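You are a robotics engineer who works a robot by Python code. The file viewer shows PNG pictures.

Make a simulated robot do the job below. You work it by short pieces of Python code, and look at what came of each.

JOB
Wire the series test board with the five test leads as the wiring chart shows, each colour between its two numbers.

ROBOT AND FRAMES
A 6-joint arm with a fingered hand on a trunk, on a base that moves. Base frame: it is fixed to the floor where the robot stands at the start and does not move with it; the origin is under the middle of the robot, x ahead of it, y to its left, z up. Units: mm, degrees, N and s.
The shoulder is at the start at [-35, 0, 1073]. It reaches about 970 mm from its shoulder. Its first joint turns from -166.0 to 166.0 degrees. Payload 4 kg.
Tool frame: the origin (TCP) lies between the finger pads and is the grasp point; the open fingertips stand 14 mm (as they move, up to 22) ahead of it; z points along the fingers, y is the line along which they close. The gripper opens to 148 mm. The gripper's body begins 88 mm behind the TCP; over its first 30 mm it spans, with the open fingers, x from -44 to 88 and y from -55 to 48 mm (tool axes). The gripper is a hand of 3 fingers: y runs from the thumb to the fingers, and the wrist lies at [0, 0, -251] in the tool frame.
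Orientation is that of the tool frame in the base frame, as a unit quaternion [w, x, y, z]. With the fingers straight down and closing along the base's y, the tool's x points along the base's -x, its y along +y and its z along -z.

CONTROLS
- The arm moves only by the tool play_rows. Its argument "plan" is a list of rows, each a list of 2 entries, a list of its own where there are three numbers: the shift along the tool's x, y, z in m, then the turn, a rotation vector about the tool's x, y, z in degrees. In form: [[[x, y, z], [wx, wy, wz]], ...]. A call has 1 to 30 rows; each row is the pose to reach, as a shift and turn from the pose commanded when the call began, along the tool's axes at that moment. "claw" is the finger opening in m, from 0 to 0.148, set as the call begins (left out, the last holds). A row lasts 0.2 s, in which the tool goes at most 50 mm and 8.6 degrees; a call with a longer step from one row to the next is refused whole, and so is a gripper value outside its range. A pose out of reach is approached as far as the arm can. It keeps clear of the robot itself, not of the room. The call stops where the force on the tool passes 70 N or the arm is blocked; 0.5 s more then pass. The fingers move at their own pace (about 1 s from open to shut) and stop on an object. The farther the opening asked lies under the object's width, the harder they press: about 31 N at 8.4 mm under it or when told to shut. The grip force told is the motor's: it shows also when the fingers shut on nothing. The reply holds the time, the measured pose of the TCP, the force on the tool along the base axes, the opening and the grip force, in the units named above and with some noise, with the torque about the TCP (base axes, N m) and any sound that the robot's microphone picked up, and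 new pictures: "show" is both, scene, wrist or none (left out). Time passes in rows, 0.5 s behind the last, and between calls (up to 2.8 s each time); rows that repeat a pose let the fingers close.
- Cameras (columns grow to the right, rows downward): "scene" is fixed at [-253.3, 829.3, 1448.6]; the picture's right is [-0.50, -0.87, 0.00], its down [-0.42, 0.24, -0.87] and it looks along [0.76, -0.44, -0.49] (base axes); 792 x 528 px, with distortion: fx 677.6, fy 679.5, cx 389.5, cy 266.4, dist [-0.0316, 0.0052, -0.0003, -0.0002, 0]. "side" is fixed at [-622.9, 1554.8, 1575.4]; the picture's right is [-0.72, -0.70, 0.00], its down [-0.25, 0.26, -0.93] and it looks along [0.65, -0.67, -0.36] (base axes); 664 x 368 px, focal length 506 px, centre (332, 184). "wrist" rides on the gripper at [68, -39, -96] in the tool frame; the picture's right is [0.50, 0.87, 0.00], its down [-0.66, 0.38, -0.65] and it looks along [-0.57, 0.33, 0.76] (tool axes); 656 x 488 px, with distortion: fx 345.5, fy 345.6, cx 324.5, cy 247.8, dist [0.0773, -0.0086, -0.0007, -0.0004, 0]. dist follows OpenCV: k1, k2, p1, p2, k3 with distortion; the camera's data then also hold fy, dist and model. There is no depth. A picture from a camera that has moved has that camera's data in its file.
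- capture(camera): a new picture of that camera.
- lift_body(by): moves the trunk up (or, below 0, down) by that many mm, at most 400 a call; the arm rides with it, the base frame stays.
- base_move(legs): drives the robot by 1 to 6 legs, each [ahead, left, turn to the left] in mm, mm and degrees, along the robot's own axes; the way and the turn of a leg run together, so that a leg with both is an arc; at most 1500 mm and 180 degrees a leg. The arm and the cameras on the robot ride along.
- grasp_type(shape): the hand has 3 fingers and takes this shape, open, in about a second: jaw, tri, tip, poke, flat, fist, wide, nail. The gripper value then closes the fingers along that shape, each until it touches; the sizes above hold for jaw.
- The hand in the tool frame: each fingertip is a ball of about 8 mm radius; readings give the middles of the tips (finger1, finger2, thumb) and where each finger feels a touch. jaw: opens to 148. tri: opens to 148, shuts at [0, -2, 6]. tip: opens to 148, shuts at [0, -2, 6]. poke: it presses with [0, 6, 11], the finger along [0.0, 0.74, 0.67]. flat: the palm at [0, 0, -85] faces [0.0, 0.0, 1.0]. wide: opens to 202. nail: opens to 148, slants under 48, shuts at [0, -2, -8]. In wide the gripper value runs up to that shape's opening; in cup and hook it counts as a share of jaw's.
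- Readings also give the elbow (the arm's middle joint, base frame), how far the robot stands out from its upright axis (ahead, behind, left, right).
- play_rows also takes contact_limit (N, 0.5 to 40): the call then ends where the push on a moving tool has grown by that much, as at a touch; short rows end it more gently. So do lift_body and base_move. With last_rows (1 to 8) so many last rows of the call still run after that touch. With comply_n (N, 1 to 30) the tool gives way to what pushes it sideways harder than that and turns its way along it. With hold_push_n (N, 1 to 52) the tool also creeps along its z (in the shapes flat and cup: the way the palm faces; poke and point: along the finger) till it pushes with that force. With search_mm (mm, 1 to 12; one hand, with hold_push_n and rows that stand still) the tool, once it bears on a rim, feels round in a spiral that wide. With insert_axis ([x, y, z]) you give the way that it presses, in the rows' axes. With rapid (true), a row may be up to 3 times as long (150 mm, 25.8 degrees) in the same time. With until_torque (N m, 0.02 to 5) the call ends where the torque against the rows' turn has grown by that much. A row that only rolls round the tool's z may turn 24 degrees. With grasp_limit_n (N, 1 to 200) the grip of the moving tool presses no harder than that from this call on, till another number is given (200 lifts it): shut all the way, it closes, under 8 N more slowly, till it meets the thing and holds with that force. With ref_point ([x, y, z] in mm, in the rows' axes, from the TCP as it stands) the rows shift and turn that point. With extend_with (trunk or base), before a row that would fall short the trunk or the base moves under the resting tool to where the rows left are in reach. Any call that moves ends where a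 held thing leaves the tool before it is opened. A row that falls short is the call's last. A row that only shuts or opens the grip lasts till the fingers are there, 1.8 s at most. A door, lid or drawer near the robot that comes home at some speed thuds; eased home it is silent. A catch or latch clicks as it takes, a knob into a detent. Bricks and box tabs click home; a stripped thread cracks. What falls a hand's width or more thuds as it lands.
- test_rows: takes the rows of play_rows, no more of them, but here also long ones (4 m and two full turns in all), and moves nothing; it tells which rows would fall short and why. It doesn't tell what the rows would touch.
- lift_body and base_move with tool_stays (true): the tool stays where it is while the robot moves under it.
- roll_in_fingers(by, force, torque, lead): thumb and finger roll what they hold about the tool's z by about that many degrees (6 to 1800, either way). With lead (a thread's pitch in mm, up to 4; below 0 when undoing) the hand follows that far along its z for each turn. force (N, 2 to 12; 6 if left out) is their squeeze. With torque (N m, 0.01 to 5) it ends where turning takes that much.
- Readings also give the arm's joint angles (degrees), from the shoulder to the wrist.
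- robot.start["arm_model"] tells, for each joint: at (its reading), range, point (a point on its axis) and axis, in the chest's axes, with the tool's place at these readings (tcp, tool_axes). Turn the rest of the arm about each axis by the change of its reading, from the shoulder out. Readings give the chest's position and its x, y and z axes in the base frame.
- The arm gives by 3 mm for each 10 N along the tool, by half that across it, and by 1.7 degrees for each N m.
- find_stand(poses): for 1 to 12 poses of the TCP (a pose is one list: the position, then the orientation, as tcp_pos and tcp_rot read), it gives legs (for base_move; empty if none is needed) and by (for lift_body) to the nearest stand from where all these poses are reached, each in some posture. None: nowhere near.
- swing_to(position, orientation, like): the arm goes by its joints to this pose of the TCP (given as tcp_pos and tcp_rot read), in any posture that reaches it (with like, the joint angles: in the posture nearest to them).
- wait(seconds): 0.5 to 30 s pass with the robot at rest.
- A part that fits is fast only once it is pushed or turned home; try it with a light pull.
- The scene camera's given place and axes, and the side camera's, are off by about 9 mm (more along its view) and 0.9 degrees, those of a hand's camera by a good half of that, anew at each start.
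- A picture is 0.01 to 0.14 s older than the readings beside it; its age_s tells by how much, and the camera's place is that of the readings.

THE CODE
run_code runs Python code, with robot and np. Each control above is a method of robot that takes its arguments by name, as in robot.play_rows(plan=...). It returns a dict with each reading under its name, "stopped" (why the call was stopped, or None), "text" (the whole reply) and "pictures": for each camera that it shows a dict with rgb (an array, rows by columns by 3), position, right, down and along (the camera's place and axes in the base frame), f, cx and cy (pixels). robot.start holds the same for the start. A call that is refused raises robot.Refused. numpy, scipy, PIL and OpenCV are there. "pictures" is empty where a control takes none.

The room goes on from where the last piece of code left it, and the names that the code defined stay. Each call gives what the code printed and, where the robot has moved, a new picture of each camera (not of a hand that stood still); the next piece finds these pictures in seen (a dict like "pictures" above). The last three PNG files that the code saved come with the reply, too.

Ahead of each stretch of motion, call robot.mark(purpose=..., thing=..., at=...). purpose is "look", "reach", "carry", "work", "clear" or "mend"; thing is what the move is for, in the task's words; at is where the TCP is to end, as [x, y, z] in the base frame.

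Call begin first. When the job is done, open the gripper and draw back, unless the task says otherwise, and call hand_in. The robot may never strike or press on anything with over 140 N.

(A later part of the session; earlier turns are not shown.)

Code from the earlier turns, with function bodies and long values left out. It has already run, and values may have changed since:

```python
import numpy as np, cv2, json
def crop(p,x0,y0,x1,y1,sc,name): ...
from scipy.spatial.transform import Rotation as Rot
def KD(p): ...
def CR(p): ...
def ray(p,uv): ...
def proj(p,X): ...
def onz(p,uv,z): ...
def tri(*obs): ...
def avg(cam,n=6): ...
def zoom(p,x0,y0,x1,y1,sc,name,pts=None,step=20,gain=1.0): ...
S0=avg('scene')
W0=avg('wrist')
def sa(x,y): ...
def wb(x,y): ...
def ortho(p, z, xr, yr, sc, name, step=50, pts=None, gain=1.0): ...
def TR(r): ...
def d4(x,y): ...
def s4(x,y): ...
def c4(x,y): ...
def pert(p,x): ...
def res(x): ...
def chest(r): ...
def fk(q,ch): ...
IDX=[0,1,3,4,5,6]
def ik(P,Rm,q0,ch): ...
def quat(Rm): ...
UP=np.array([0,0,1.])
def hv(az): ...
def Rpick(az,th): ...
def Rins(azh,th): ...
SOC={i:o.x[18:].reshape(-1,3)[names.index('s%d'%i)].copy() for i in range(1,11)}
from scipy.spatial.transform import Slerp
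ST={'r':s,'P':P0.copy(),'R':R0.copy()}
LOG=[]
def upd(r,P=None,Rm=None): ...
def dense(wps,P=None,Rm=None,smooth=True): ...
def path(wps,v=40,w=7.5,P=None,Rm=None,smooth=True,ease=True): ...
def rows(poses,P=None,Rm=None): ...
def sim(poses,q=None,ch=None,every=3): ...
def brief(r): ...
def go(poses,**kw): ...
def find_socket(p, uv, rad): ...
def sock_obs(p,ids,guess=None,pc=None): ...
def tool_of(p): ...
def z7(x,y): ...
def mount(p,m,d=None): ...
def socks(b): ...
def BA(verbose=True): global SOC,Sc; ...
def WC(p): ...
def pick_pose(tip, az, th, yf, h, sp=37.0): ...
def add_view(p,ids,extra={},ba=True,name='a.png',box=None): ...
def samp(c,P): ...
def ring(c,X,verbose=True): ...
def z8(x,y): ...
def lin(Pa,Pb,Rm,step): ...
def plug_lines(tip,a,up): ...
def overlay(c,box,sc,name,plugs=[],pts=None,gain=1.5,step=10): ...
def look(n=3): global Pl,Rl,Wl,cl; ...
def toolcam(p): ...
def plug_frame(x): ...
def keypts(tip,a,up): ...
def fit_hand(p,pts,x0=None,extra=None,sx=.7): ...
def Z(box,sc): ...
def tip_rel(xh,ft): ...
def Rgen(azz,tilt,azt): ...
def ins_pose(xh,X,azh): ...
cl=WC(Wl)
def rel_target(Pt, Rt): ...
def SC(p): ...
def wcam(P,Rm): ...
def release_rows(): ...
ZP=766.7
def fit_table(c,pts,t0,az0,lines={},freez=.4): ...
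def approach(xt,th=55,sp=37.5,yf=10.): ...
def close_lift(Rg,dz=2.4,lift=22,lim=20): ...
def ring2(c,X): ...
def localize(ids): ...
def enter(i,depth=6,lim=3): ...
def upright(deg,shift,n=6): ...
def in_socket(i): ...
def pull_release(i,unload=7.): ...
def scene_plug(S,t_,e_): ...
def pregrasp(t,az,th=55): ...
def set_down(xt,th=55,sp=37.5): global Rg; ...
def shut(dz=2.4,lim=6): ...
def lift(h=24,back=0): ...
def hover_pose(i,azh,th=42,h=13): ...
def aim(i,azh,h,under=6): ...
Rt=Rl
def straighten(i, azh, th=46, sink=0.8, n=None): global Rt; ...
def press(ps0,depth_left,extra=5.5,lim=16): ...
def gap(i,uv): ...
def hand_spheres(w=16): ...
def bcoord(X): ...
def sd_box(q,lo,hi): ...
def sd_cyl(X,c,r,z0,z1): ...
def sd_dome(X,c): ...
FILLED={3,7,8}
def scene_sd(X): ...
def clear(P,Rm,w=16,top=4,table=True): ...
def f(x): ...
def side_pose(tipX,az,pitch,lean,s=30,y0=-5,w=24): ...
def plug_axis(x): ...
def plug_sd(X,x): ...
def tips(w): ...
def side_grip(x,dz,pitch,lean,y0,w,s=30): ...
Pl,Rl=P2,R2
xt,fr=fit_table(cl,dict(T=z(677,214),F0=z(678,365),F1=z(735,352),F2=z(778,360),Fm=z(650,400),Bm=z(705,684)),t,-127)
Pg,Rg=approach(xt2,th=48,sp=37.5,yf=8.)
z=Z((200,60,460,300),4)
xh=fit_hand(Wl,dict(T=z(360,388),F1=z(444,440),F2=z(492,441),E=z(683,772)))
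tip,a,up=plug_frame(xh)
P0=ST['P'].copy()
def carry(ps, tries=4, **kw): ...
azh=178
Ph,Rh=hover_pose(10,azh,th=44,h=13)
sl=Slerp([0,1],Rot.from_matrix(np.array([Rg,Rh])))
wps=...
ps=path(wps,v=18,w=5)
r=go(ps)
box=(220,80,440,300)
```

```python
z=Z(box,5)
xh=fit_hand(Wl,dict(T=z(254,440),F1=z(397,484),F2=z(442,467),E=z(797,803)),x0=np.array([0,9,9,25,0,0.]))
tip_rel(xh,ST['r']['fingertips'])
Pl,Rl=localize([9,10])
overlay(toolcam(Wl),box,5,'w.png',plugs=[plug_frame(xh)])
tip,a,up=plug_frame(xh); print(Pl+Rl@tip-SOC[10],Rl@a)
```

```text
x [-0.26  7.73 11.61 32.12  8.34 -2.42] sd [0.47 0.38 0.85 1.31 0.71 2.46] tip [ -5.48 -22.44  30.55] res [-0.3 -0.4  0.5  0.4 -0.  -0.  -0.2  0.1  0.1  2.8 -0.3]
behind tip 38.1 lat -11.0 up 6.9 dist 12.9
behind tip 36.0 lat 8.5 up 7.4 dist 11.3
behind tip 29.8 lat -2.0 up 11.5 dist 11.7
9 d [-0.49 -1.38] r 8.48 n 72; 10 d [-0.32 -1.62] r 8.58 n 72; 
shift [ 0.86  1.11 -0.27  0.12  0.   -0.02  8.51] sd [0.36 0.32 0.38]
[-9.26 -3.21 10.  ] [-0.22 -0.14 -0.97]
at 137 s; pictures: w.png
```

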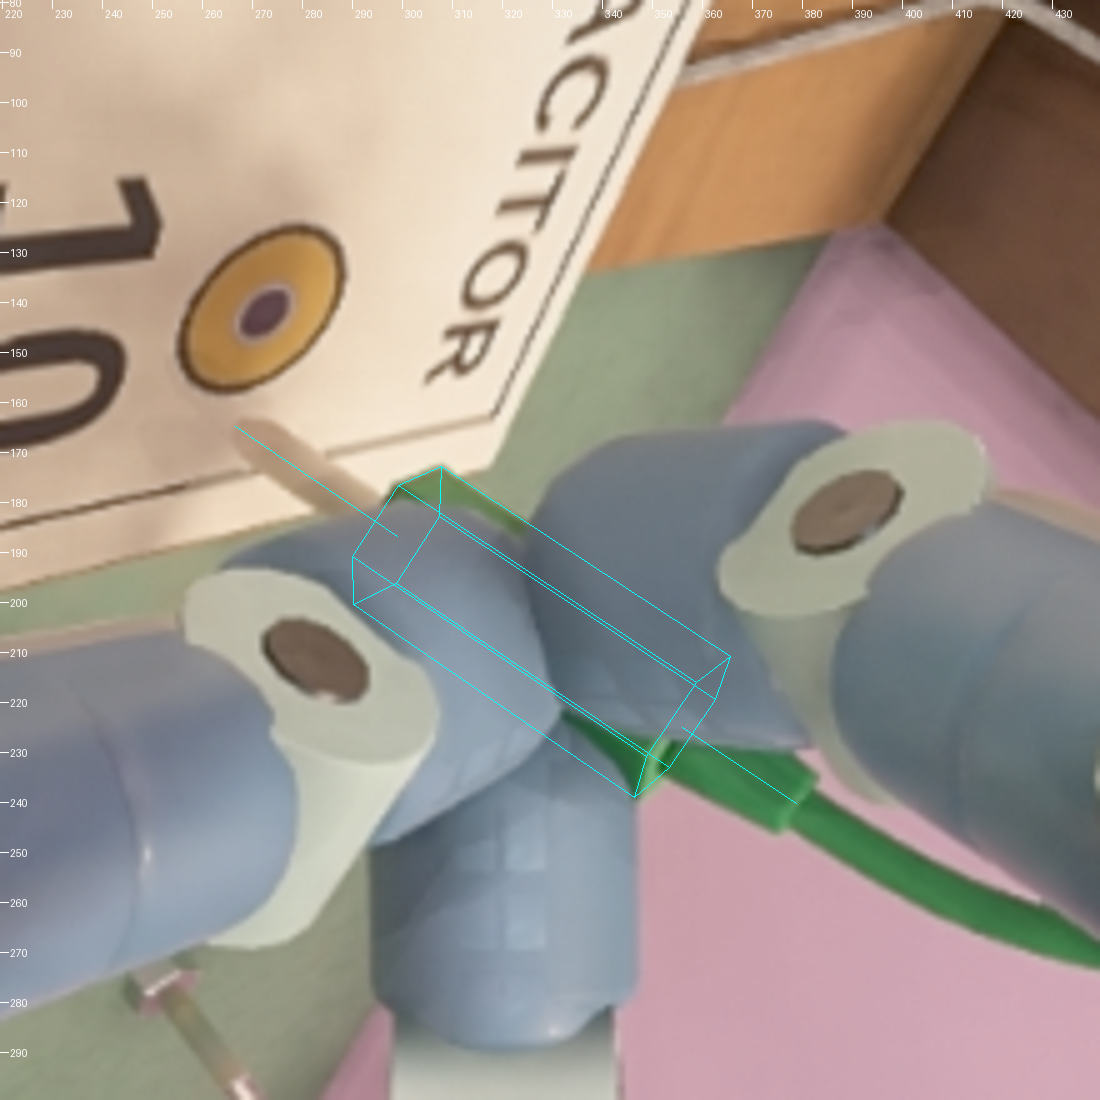

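```python
xh=fit_hand(Wl,dict(T=z(254,440),F1=z(397,484),F2=z(442,467),E=z(797,803),Bm=z(638,797),B0=z(648,755)),x0=xh)
ST['P'],ST['R']=Pl.copy(),Rl
Pa,Ra=aim(10,178,5,under=6)
ps=path([(Pa,Ra)],v=4,w=2.5); print(len(ps),clear(Pa,Ra,w=5)); o=sim(ps)
r=go(ps)
look()
zoom(Wl,*box,5,'w.png',gain=1.4,step=10)
```

```text
x [-0.23  7.79 11.65 31.9   8.36 -2.35] sd [0.44 0.31 0.76 0.99 0.59 1.83] tip [ -5.47 -22.45  30.47] res [-0.3 -0.4  0.7  0.4  0.1 -0.   0.2 -0.2 -0.6 -0.1  0.   0.3  0.1  2.8 -0.3]
7 [(21.5, 'plate', 'th'), (51.2, 'dome1', 'th'), (57.6, 'plug8', 'f1'), (89.3, 'plug7', 'cam')]
0 [503. 389. 848.] [-32.   7. 123. -97.  28. 118.] dq2 el [ 125.  241. 1264.] wr [ 323.  394. 1022.] 
3 [506. 388. 845.] [ -31.    7.  126. -113.   28.  137.] dq7 el [ 127.  240. 1263.] wr [ 315.  383. 1008.] 
6 [508. 387. 843.] [ -30.    7.  128. -125.   30.  150.] dq2 el [ 130.  241. 1262.] wr [309. 374. 995.] 
stopped None | time 138.6 | tcp_pos [508.9, 386.2, 844.1] | tcp_rot [0.274, 0.671, 0.594, 0.349] | ft_force [0.3, -0.4, 0.2] | wrist_torque [0.02, -0.04, 0.0] | width 3.4 | grip_force 6.4 | fingertips [[10.6, 4.3, 5.1], [-9.0, 5.1, 5.0], [0.3, -3.8, 5.2]] | touch [[4.9, 4.1, 7.9], None, None] | joint angles [-29.5, 7.5, 0.0, 127.7, -125.3, 29.9, 150.3] | joints allow a turn about the tool's z of [20.0, -320.0] | trunk travel left (down, up) [-76.0, 241.0] | robot x, y, heading [0.9, 197.0, -0.4] | chest position [-55.8, 198.3, 928.6]
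tool [506.8  385.15 843.99] cmd [507.98 386.82 842.92] tips [[514.0, 395.2, 845.8], [513.4, 375.7, 843.7], [508.6, 386.2, 837.9]]
at 139 s; pictures: scene, wrist, side, w.png
```

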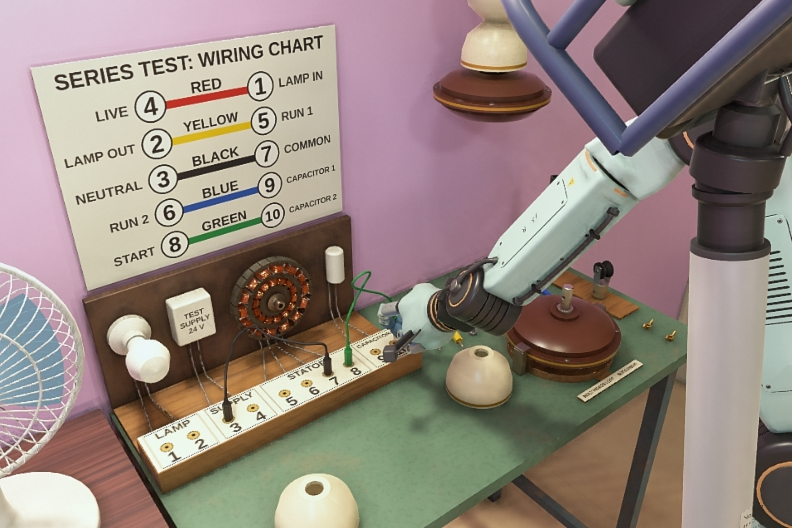

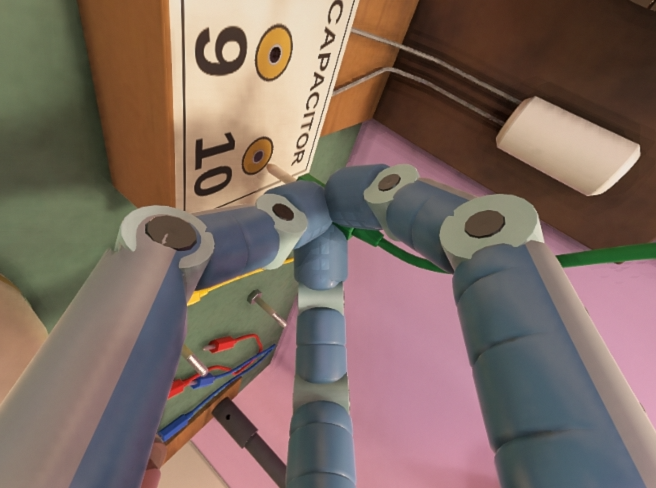

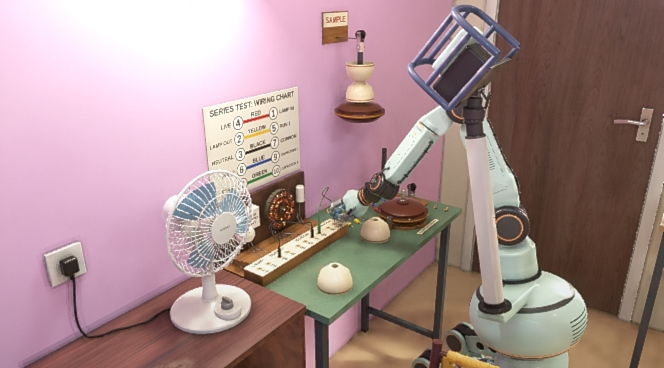

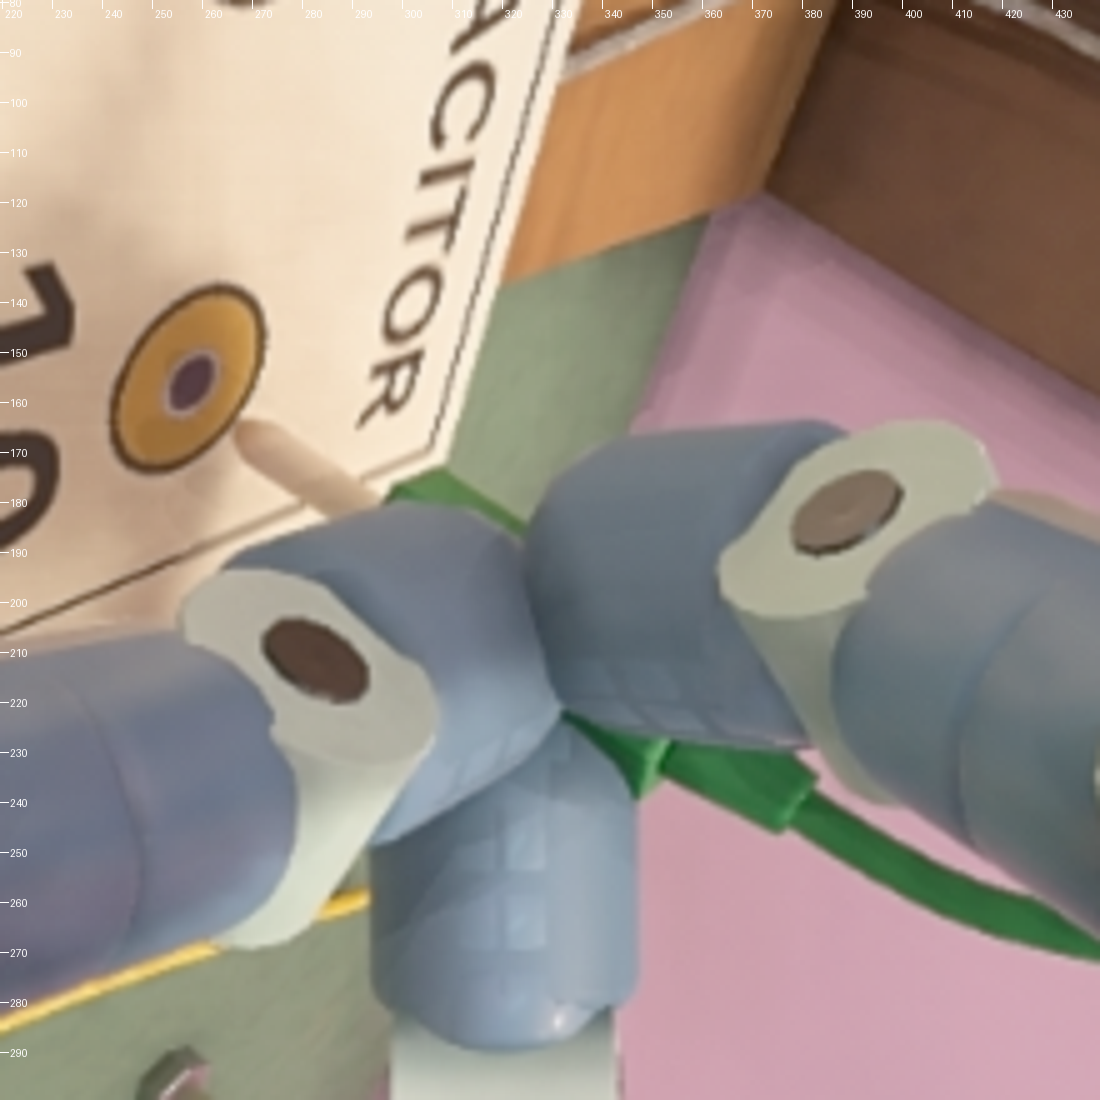

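```python
Pl,Rl=localize([9,10]); tip,a,up=plug_frame(xh); print(Pl+Rl@tip-SOC[10],Rl@a)
ST['P'],ST['R']=Pl.copy(),Rl
robot.mark(purpose='work',thing='green plug into socket 10',at=(Pl-UP*21).tolist())
r=enter(10,depth=5.5,lim=3)
look()
zoom(Wl,*box,5,'w.png',gain=1.4,step=10)
```

```text
9 d [-0.35 -1.41] r 8.48 n 72; 10 d [-0.24 -1.59] r 8.57 n 71; 
shift [ 0.64  1.23 -0.2   0.07  0.01  0.01  8.51] sd [0.33 0.28 0.34]
[-0.47 -0.5   5.79] [-0.1   0.   -0.99]
stopped None | time 140.8 | tcp_pos [509.1, 384.3, 832.7] | tcp_rot [0.275, 0.671, 0.594, 0.349] | ft_force [-0.1, -0.1, 1.7] | wrist_torque [-0.01, 0.0, 0.02] | width 3.4 | grip_force 6.5 | fingertips [[10.6, 4.3, 5.1], [-9.0, 5.1, 5.0], [0.3, -3.8, 5.2]] | touch [[5.0, 3.8, 8.5], None, None] | joint angles [-29.3, 9.0, 0.0, 127.9, -127.9, 30.9, 153.1] | joints allow a turn about the tool's z of [20.0, -320.0] | trunk travel left (down, up) [-76.0, 241.0] | robot x, y, heading [0.9, 197.0, -0.4] | chest position [-55.9, 198.3, 928.6]
tool [507.11 387.13 832.22] cmd [507.91 386.94 832.4 ] tips [[514.3, 397.2, 834.0], [513.7, 377.7, 831.9], [509.0, 388.2, 826.1]]
at 141 s; pictures: scene, wrist, side, w.png
```

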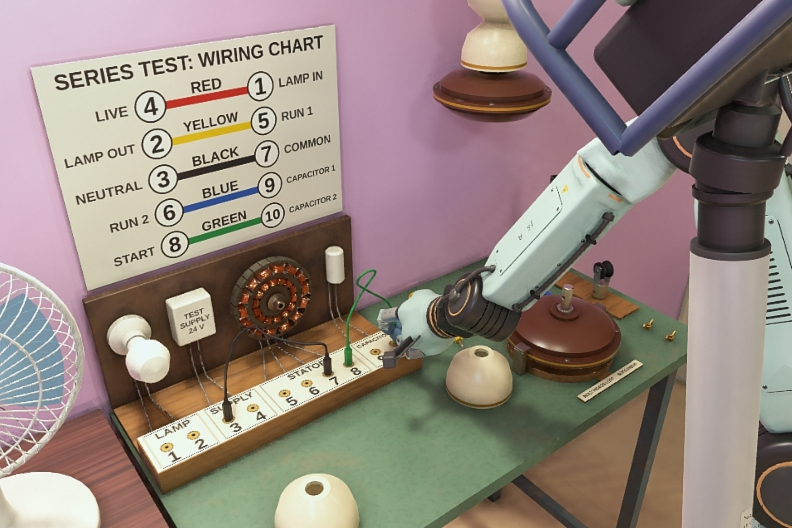

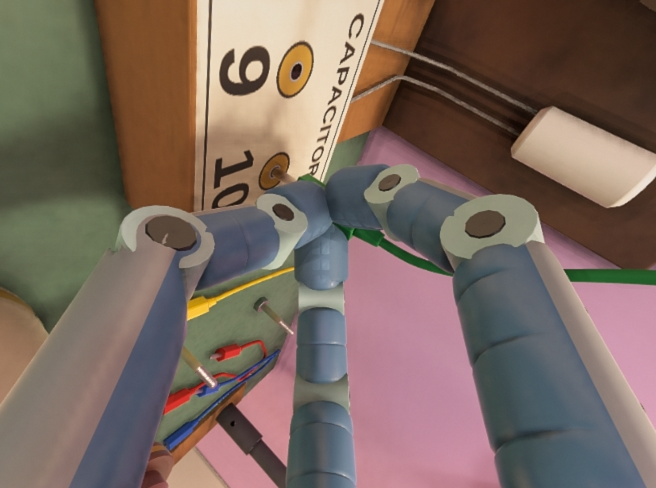

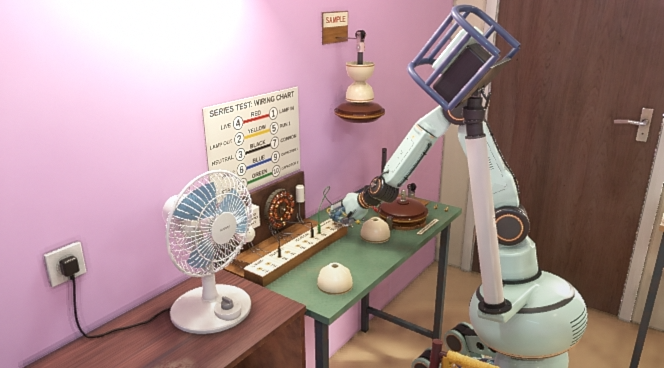

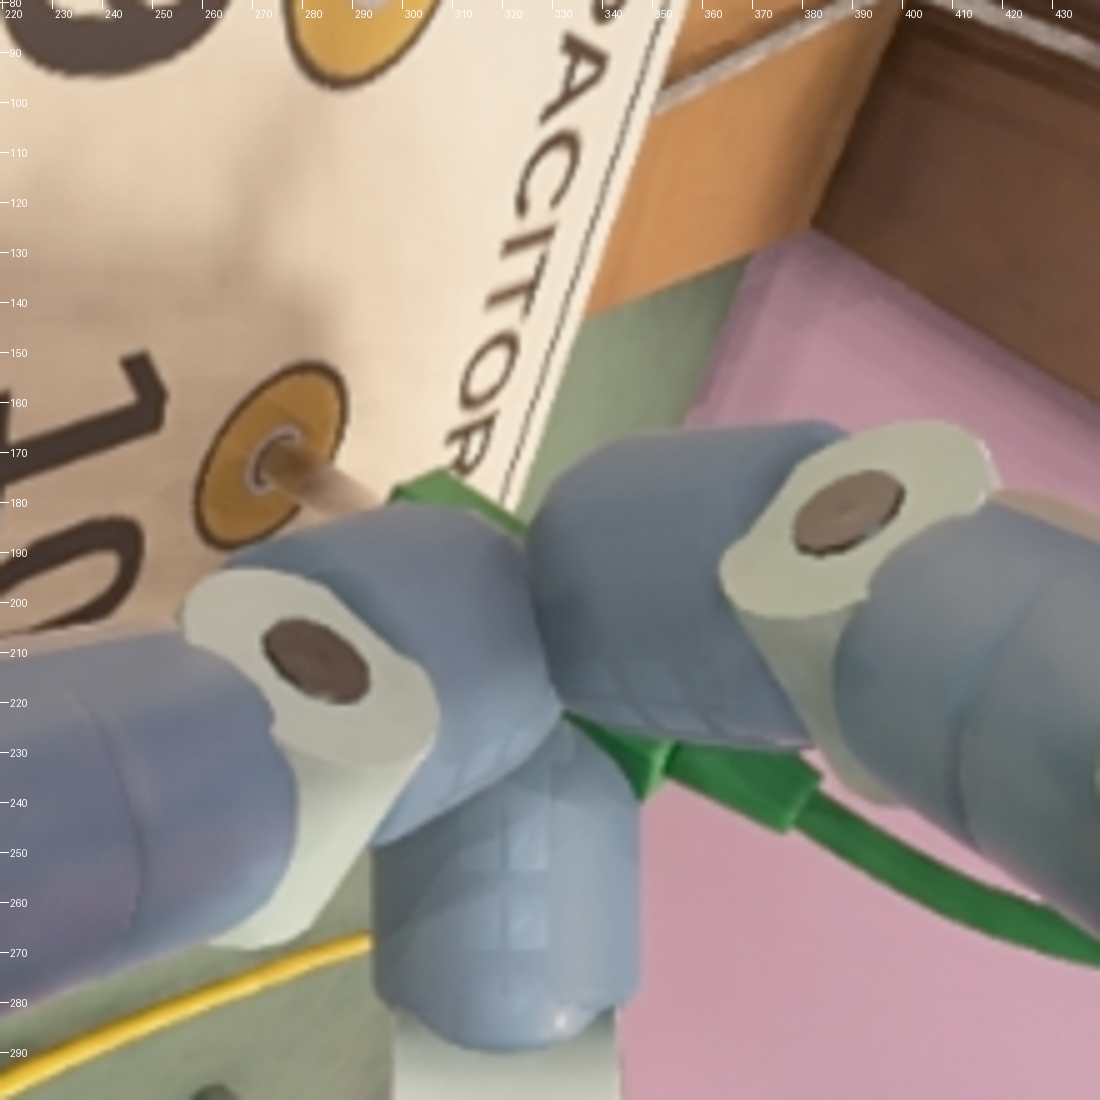

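```python
Pl,Rl=localize([9,10])
xh=fit_hand(Wl,dict(F1=z(400,486),F2=z(446,469),E=z(802,802),Bm=z(641,798),B0=z(651,755)),x0=xh,extra=in_socket(10))
tip,a,up=plug_frame(xh); print(Pl+Rl@tip-SOC[10],Rl@a); tip_rel(xh,ST['r']['fingertips'])
for L in LOG:
    if L.get('grip_force',0)>12: print(L['time'],L['fingertips'],L.get('touch'),L['ft_force'],L['grip_force'])
```

```text
9 d [-2.76  0.48] r 8.33 n 72; 10 d [-2.68  1.13] r 8.44 n 62; 
shift [ 0.87 -0.01  1.45  0.08  0.01 -0.04  8.53] sd [0.34 0.28 0.33]
x [-0.12  7.97 11.49 31.38  8.47 -1.42] sd [0.41 0.27 0.68 1.28 0.76 1.89] tip [ -5.42 -22.43  30.04] res [ 0.5  0.1 -0.8 -0.1 -0.1  0.2 -0.4 -0.1  0.6  0.3  0.3  2.8 -0.2  0.4  0.5]
[-0.27  0.2  -4.05] [-0.11  0.   -0.99]
behind tip 37.8 lat -10.7 up 7.1 dist 12.9
behind tip 35.6 lat 8.7 up 7.3 dist 11.4
behind tip 29.4 lat -1.7 up 11.5 dist 11.6
10.1 [[9.3, 4.4, 1.9], [-8.9, 5.4, 1.5], [0.8, -19.6, 2.9]] None [0.4, 0.1, -0.4] 13.0
17.8 [[9.1, 3.6, 5.8], [-9.7, 4.3, 5.1], [0.1, -1.7, 5.4]] None [-0.9, -0.6, 1.1] 18.1
19.0 [[8.9, 5.6, 5.7], [-9.7, 4.3, 5.1], [-0.3, -1.0, 3.5]] None [0.4, 0.6, 0.0] 19.8
25.1 [[8.9, 5.6, 5.7], [-9.7, 4.3, 5.1], [-0.3, -1.0, 3.5]] None [-0.4, 0.5, -0.3] 19.8
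26.4 [[8.9, 5.6, 5.7], [-9.7, 4.3, 5.1], [-0.3, -1.0, 3.5]] None [-0.9, -0.5, 0.5] 20.4
29.2 [[8.8, 4.8, 5.5], [-9.7, 4.3, 5.1], [0.1, -0.1, 3.8]] None [-0.1, 0.2, 0.5] 20.7
32.0 [[9.3, 6.1, 5.7], [-8.7, 5.1, 6.1], [0.1, -0.1, 3.8]] None [-2.5, 0.4, 10.2] 20.2
34.1 [[8.7, 6.3, 6.0], [-8.4, 5.6, 6.3], [0.4, 0.4, 2.8]] [None, [-4.8, 6.7, 10.1], None] [-3.7, -0.9, 13.5] 19.8
35.3 [[8.8, 4.5, 6.0], [-10.1, 4.5, 5.9], [0.2, 0.1, 3.8]] None [-2.5, -0.3, -2.2] 19.3
48.3 [[9.5, 2.5, 4.8], [-9.3, 2.4, 3.7], [0.4, -2.7, 3.1]] None [1.1, 0.5, 1.2] 19.4
49.6 [[6.3, 5.1, 3.7], [-5.7, 4.9, 3.8], [0.2, -2.4, 4.6]] None [0.0, 0.1, 0.0] 20.4
73.8 [[9.5, 5.9, 5.3], [-9.9, 3.9, 4.4], [-0.4, -1.2, 2.6]] [[5.2, 6.1, 9.5], [-4.6, 4.4, 8.9], None] [0.4, -0.3, 4.3] 20.3
76.6 [[8.5, 5.4, 5.4], [-9.2, 4.6, 5.6], [0.2, -0.6, 3.9]] [[4.7, 6.0, 8.6], None, None] [-0.6, 0.9, 9.5] 20.0
77.5 [[9.9, 5.3, 5.3], [-9.2, 4.6, 5.6], [0.2, -0.6, 3.9]] None [0.4, 0.0, -1.5] 20.8
107.6 [[8.1, 4.2, 4.2], [-9.2, 4.4, 4.9], [0.0, -1.1, 1.8]] [[5.1, 6.6, 9.1], [-5.8, 6.1, 8.1], None] [2.7, 0.9, 7.5] 19.6
108.3 [[8.1, 4.2, 4.2], [-9.2, 4.4, 4.9], [0.0, -1.1, 1.8]] [[5.7, 6.1, 9.0], [-5.0, 6.5, 7.6], None] [0.6, 0.0, 12.0] 20.0
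109.4 [[8.8, 4.0, 4.4], [-9.7, 4.5, 5.1], [0.0, -1.1, 1.8]] [[4.6, 5.3, 9.6], None, None] [4.6, 1.6, -0.3] 19.5
at 141 s; pictures: none, as the robot has not moved
```

```python
ST['P'],ST['R']=Pl.copy(),Rl
ps=straighten(10,183,th=44,sink=1.0)
o=sim(ps+lin(ps[-1][0],ps[-1][0]-UP*18,Rt,6)); print(clear(ps[-1][0]-UP*12,Rt,w=5))
r=press(ps,11.3,extra=7,lim=13)
look()
zoom(Wl,*box,5,'w.png',gain=1.4,step=10)
```

```text
shift [-3.7 -0.2 -1. ] turn 12.12993811476308
0 [507. 387. 834.] [ -30.    8.  127. -125.   29.  148.] dq5 el [ 134.  244. 1259.] wr [311. 375. 990.] 
3 [504. 386. 834.] [ -29.    8.  125. -114.   25.  131.] dq6 el [ 130.  240. 1261.] wr [ 320.  375. 1004.] 
6 [504. 386. 822.] [ -29.    9.  125. -113.   24.  129.] dq2 el [ 137.  244. 1258.] wr [324. 376. 996.] 
7 [504. 386. 816.] [ -29.   10.  125. -115.   25.  131.] dq2 el [ 141.  246. 1255.] wr [324. 376. 990.] 
[(0.8, 'plate', 'th'), (36.3, 'dome1', 'th'), (44.6, 'plug8', 'f1'), (77.9, 'plug7', 'f1')]
stopped None | time 145.8 | tcp_pos [505.1, 383.7, 818.7] | tcp_rot [0.272, 0.633, 0.666, 0.287] | ft_force [1.9, 0.2, 11.8] | wrist_torque [-0.01, -0.19, 0.05] | width 3.9 | grip_force 20.3 | fingertips [[8.6, 5.2, 4.7], [-9.0, 5.1, 5.0], [-0.1, -0.7, 1.9]] | touch [[5.2, 5.8, 9.1], None, None] | joint angles [-28.4, 9.6, 0.0, 125.3, -116.8, 24.9, 132.2] | joints allow a turn about the tool's z of [40.0, -300.0] | trunk travel left (down, up) [-76.0, 241.0] | robot x, y, heading [0.9, 197.0, -0.4] | chest position [-56.4, 198.1, 928.7] | heard snap
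tool [504.34 384.14 819.63] cmd [504.38 385.56 815.75] tips [[510.9, 393.1, 820.2], [511.9, 375.5, 819.9], [505.2, 384.1, 817.8]]
at 146 s; pictures: scene, wrist, side, w.png
```

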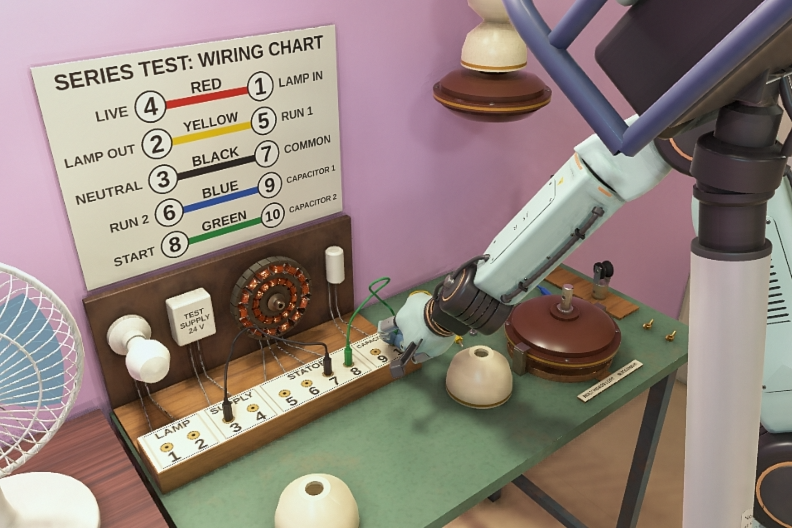

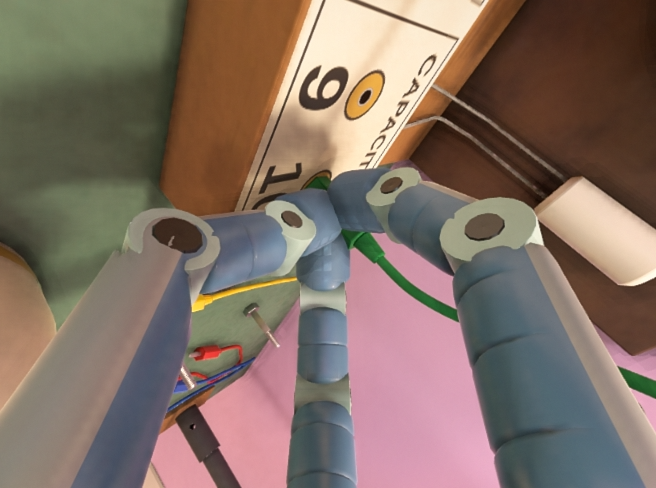

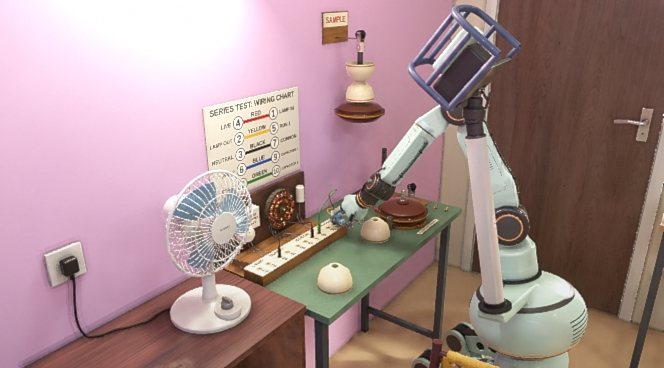

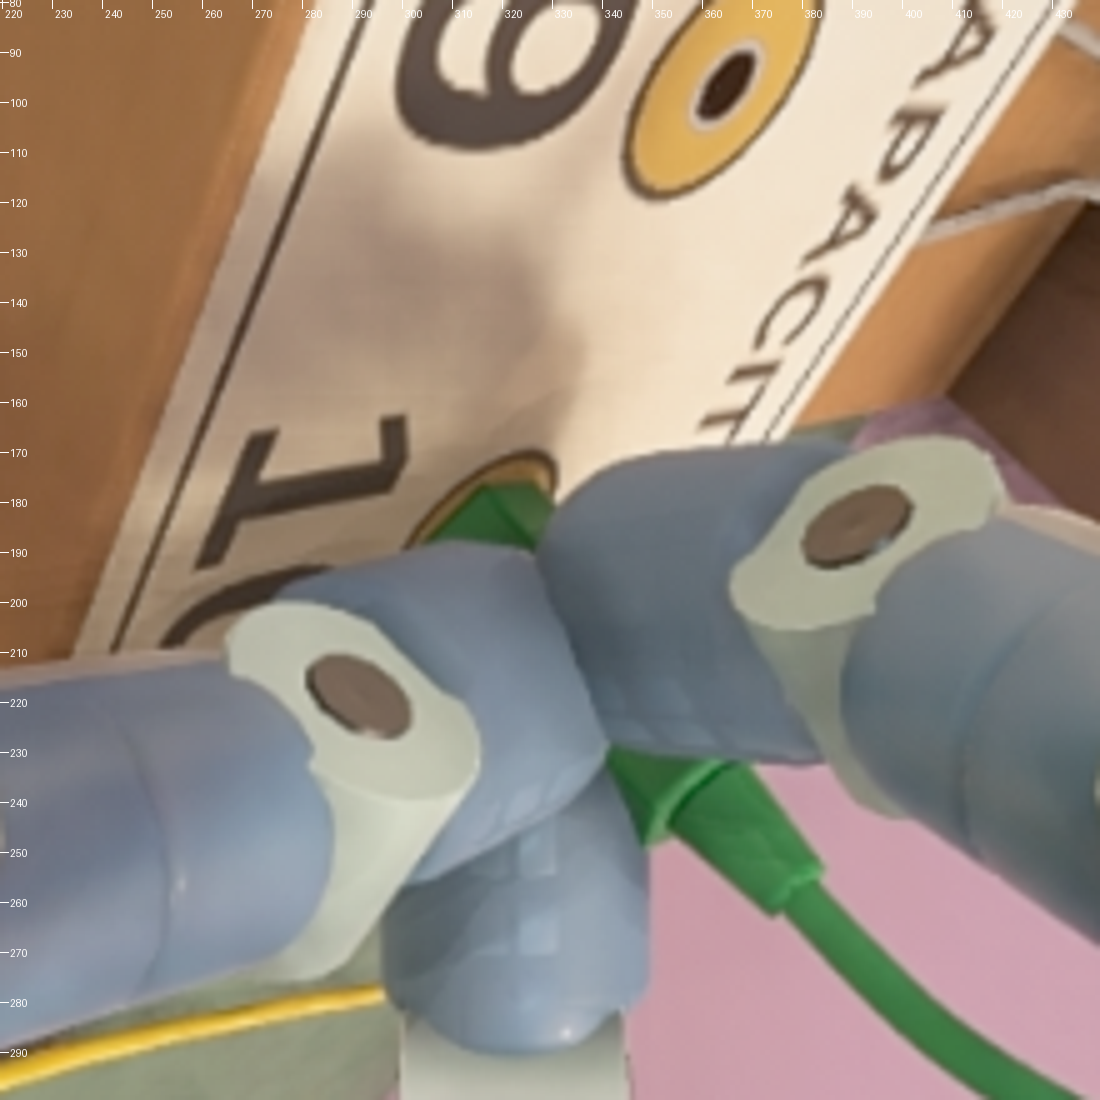

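```python
robot.mark(purpose='work',thing='light pull on the green plug in socket 10',at=(ST['P']+UP*8).tolist())
r=pull_release(10,unload=8.)
FILLED.add(10)
look()
zoom(Wl,200,40,460,300,4,'w.png',gain=1.4,step=10)
S=avg('scene',6); zoom(S,300,230,640,400,5,'s_z.png',step=20)
```

```text
stopped None | time 146.9 | tcp_pos [507.4, 383.1, 821.0] | tcp_rot [0.269, 0.634, 0.667, 0.283] | ft_force [1.1, 1.0, -4.5] | wrist_torque [0.01, 0.01, -0.02] | width 3.4 | grip_force 19.6 | fingertips [[9.6, 2.7, 4.9], [-8.3, 3.3, 5.0], [0.2, -1.0, 2.7]] | joint angles [-28.4, 9.1, 0.0, 124.8, -114.1, 24.1, 129.4] | joints allow a turn about the tool's z of [40.0, -300.0] | trunk travel left (down, up) [-76.0, 241.0] | robot x, y, heading [0.9, 197.0, -0.4] | chest position [-55.6, 199.7, 929.5]
stopped None | time 148.4 | tcp_pos [479.6, 382.8, 848.1] | tcp_rot [0.269, 0.634, 0.667, 0.285] | ft_force [0.4, -0.4, 0.2] | wrist_torque [0.02, 0.02, -0.01] | width 9.1 | grip_force 0.1 | fingertips [[9.8, 5.9, 6.3], [-11.2, 6.2, 5.9], [-0.1, -12.1, 6.1]] | joint angles [-30.7, 3.3, 0.0, 128.4, -106.8, 25.0, 123.1] | joints allow a turn about the tool's z of [50.0, -290.0] | trunk travel left (down, up) [-76.0, 241.0] | robot x, y, heading [0.9, 197.0, -0.4] | chest position [-55.9, 199.6, 929.5]
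tool [477.78 383.43 847.5 ] cmd [481.44 381.74 846.  ] tips [[485.9, 393.7, 847.4], [486.9, 372.7, 847.9], [473.8, 383.2, 834.5]]
at 148 s; pictures: scene, wrist, side, w.png, s_z.png
```

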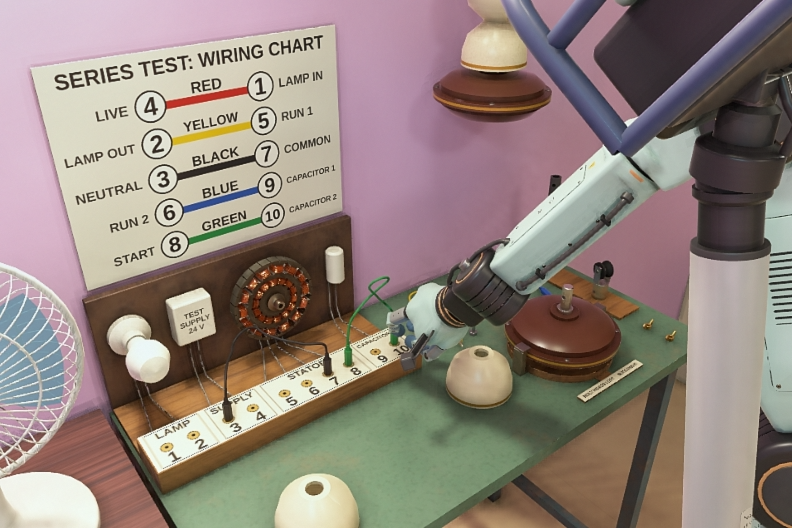

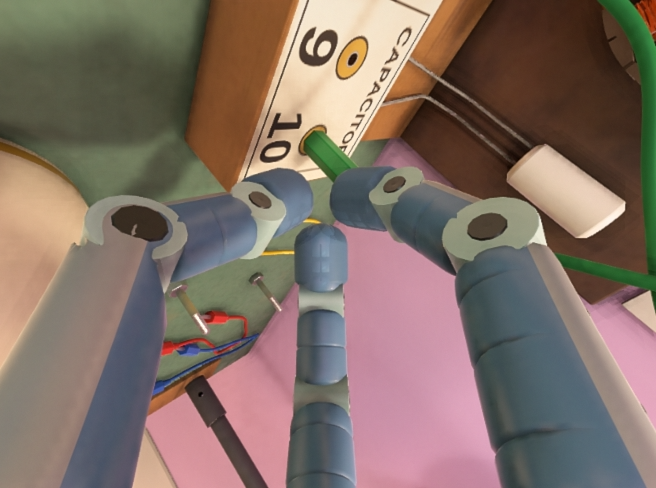

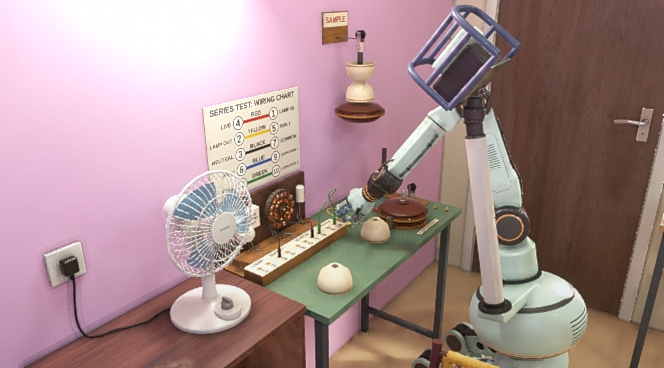

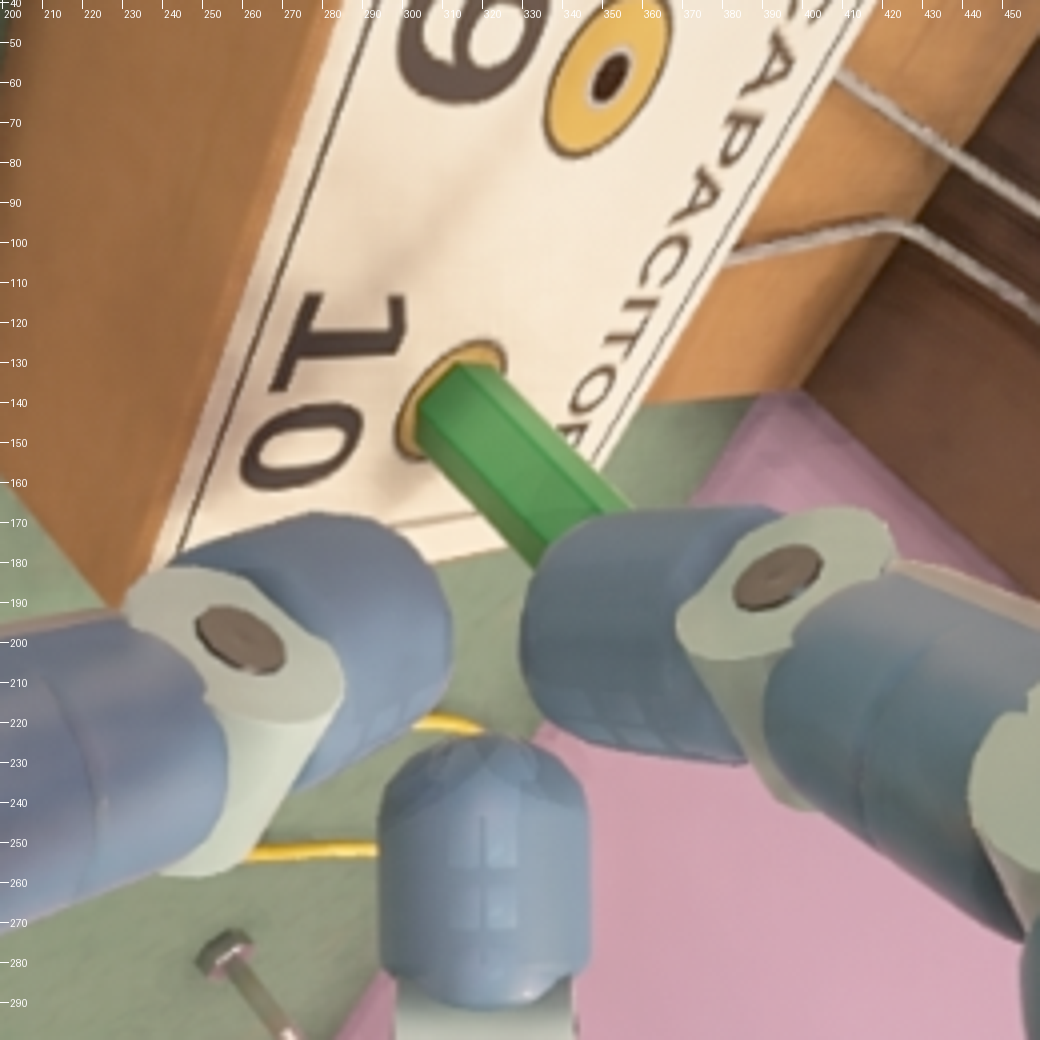

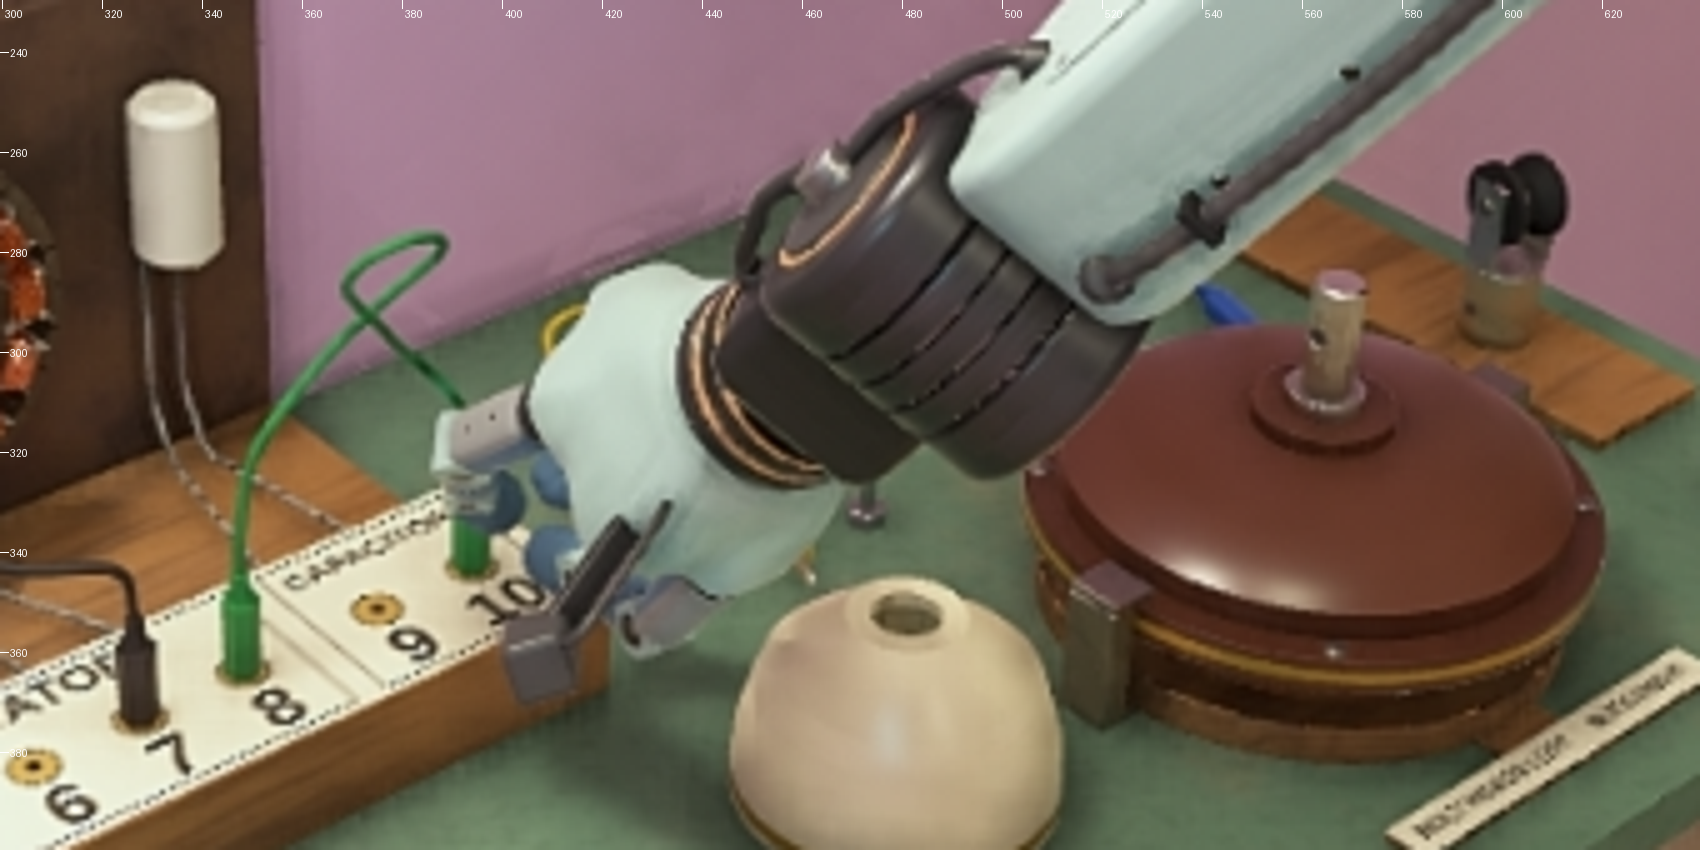

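```python
c0=WC(W0)
ortho(c0,ZP,(460,760),(-90,330),3.5,'o1.png',step=20,gain=1.3)
for nm in('S0','S3','Sx'): print(nm,globals()[nm]['position'],globals()[nm].get('time'))
ortho(SC(S0),ZP,(460,760),(-90,330),3.5,'o2.png',step=20,gain=1.3)
```

```text
S0 [-253.3  829.3 1448.6] None
S3 [-253.3  829.3 1448.6] None
Sx [-253.3  829.3 1448.6] None
at 148 s; pictures: o1.png, o2.png
```

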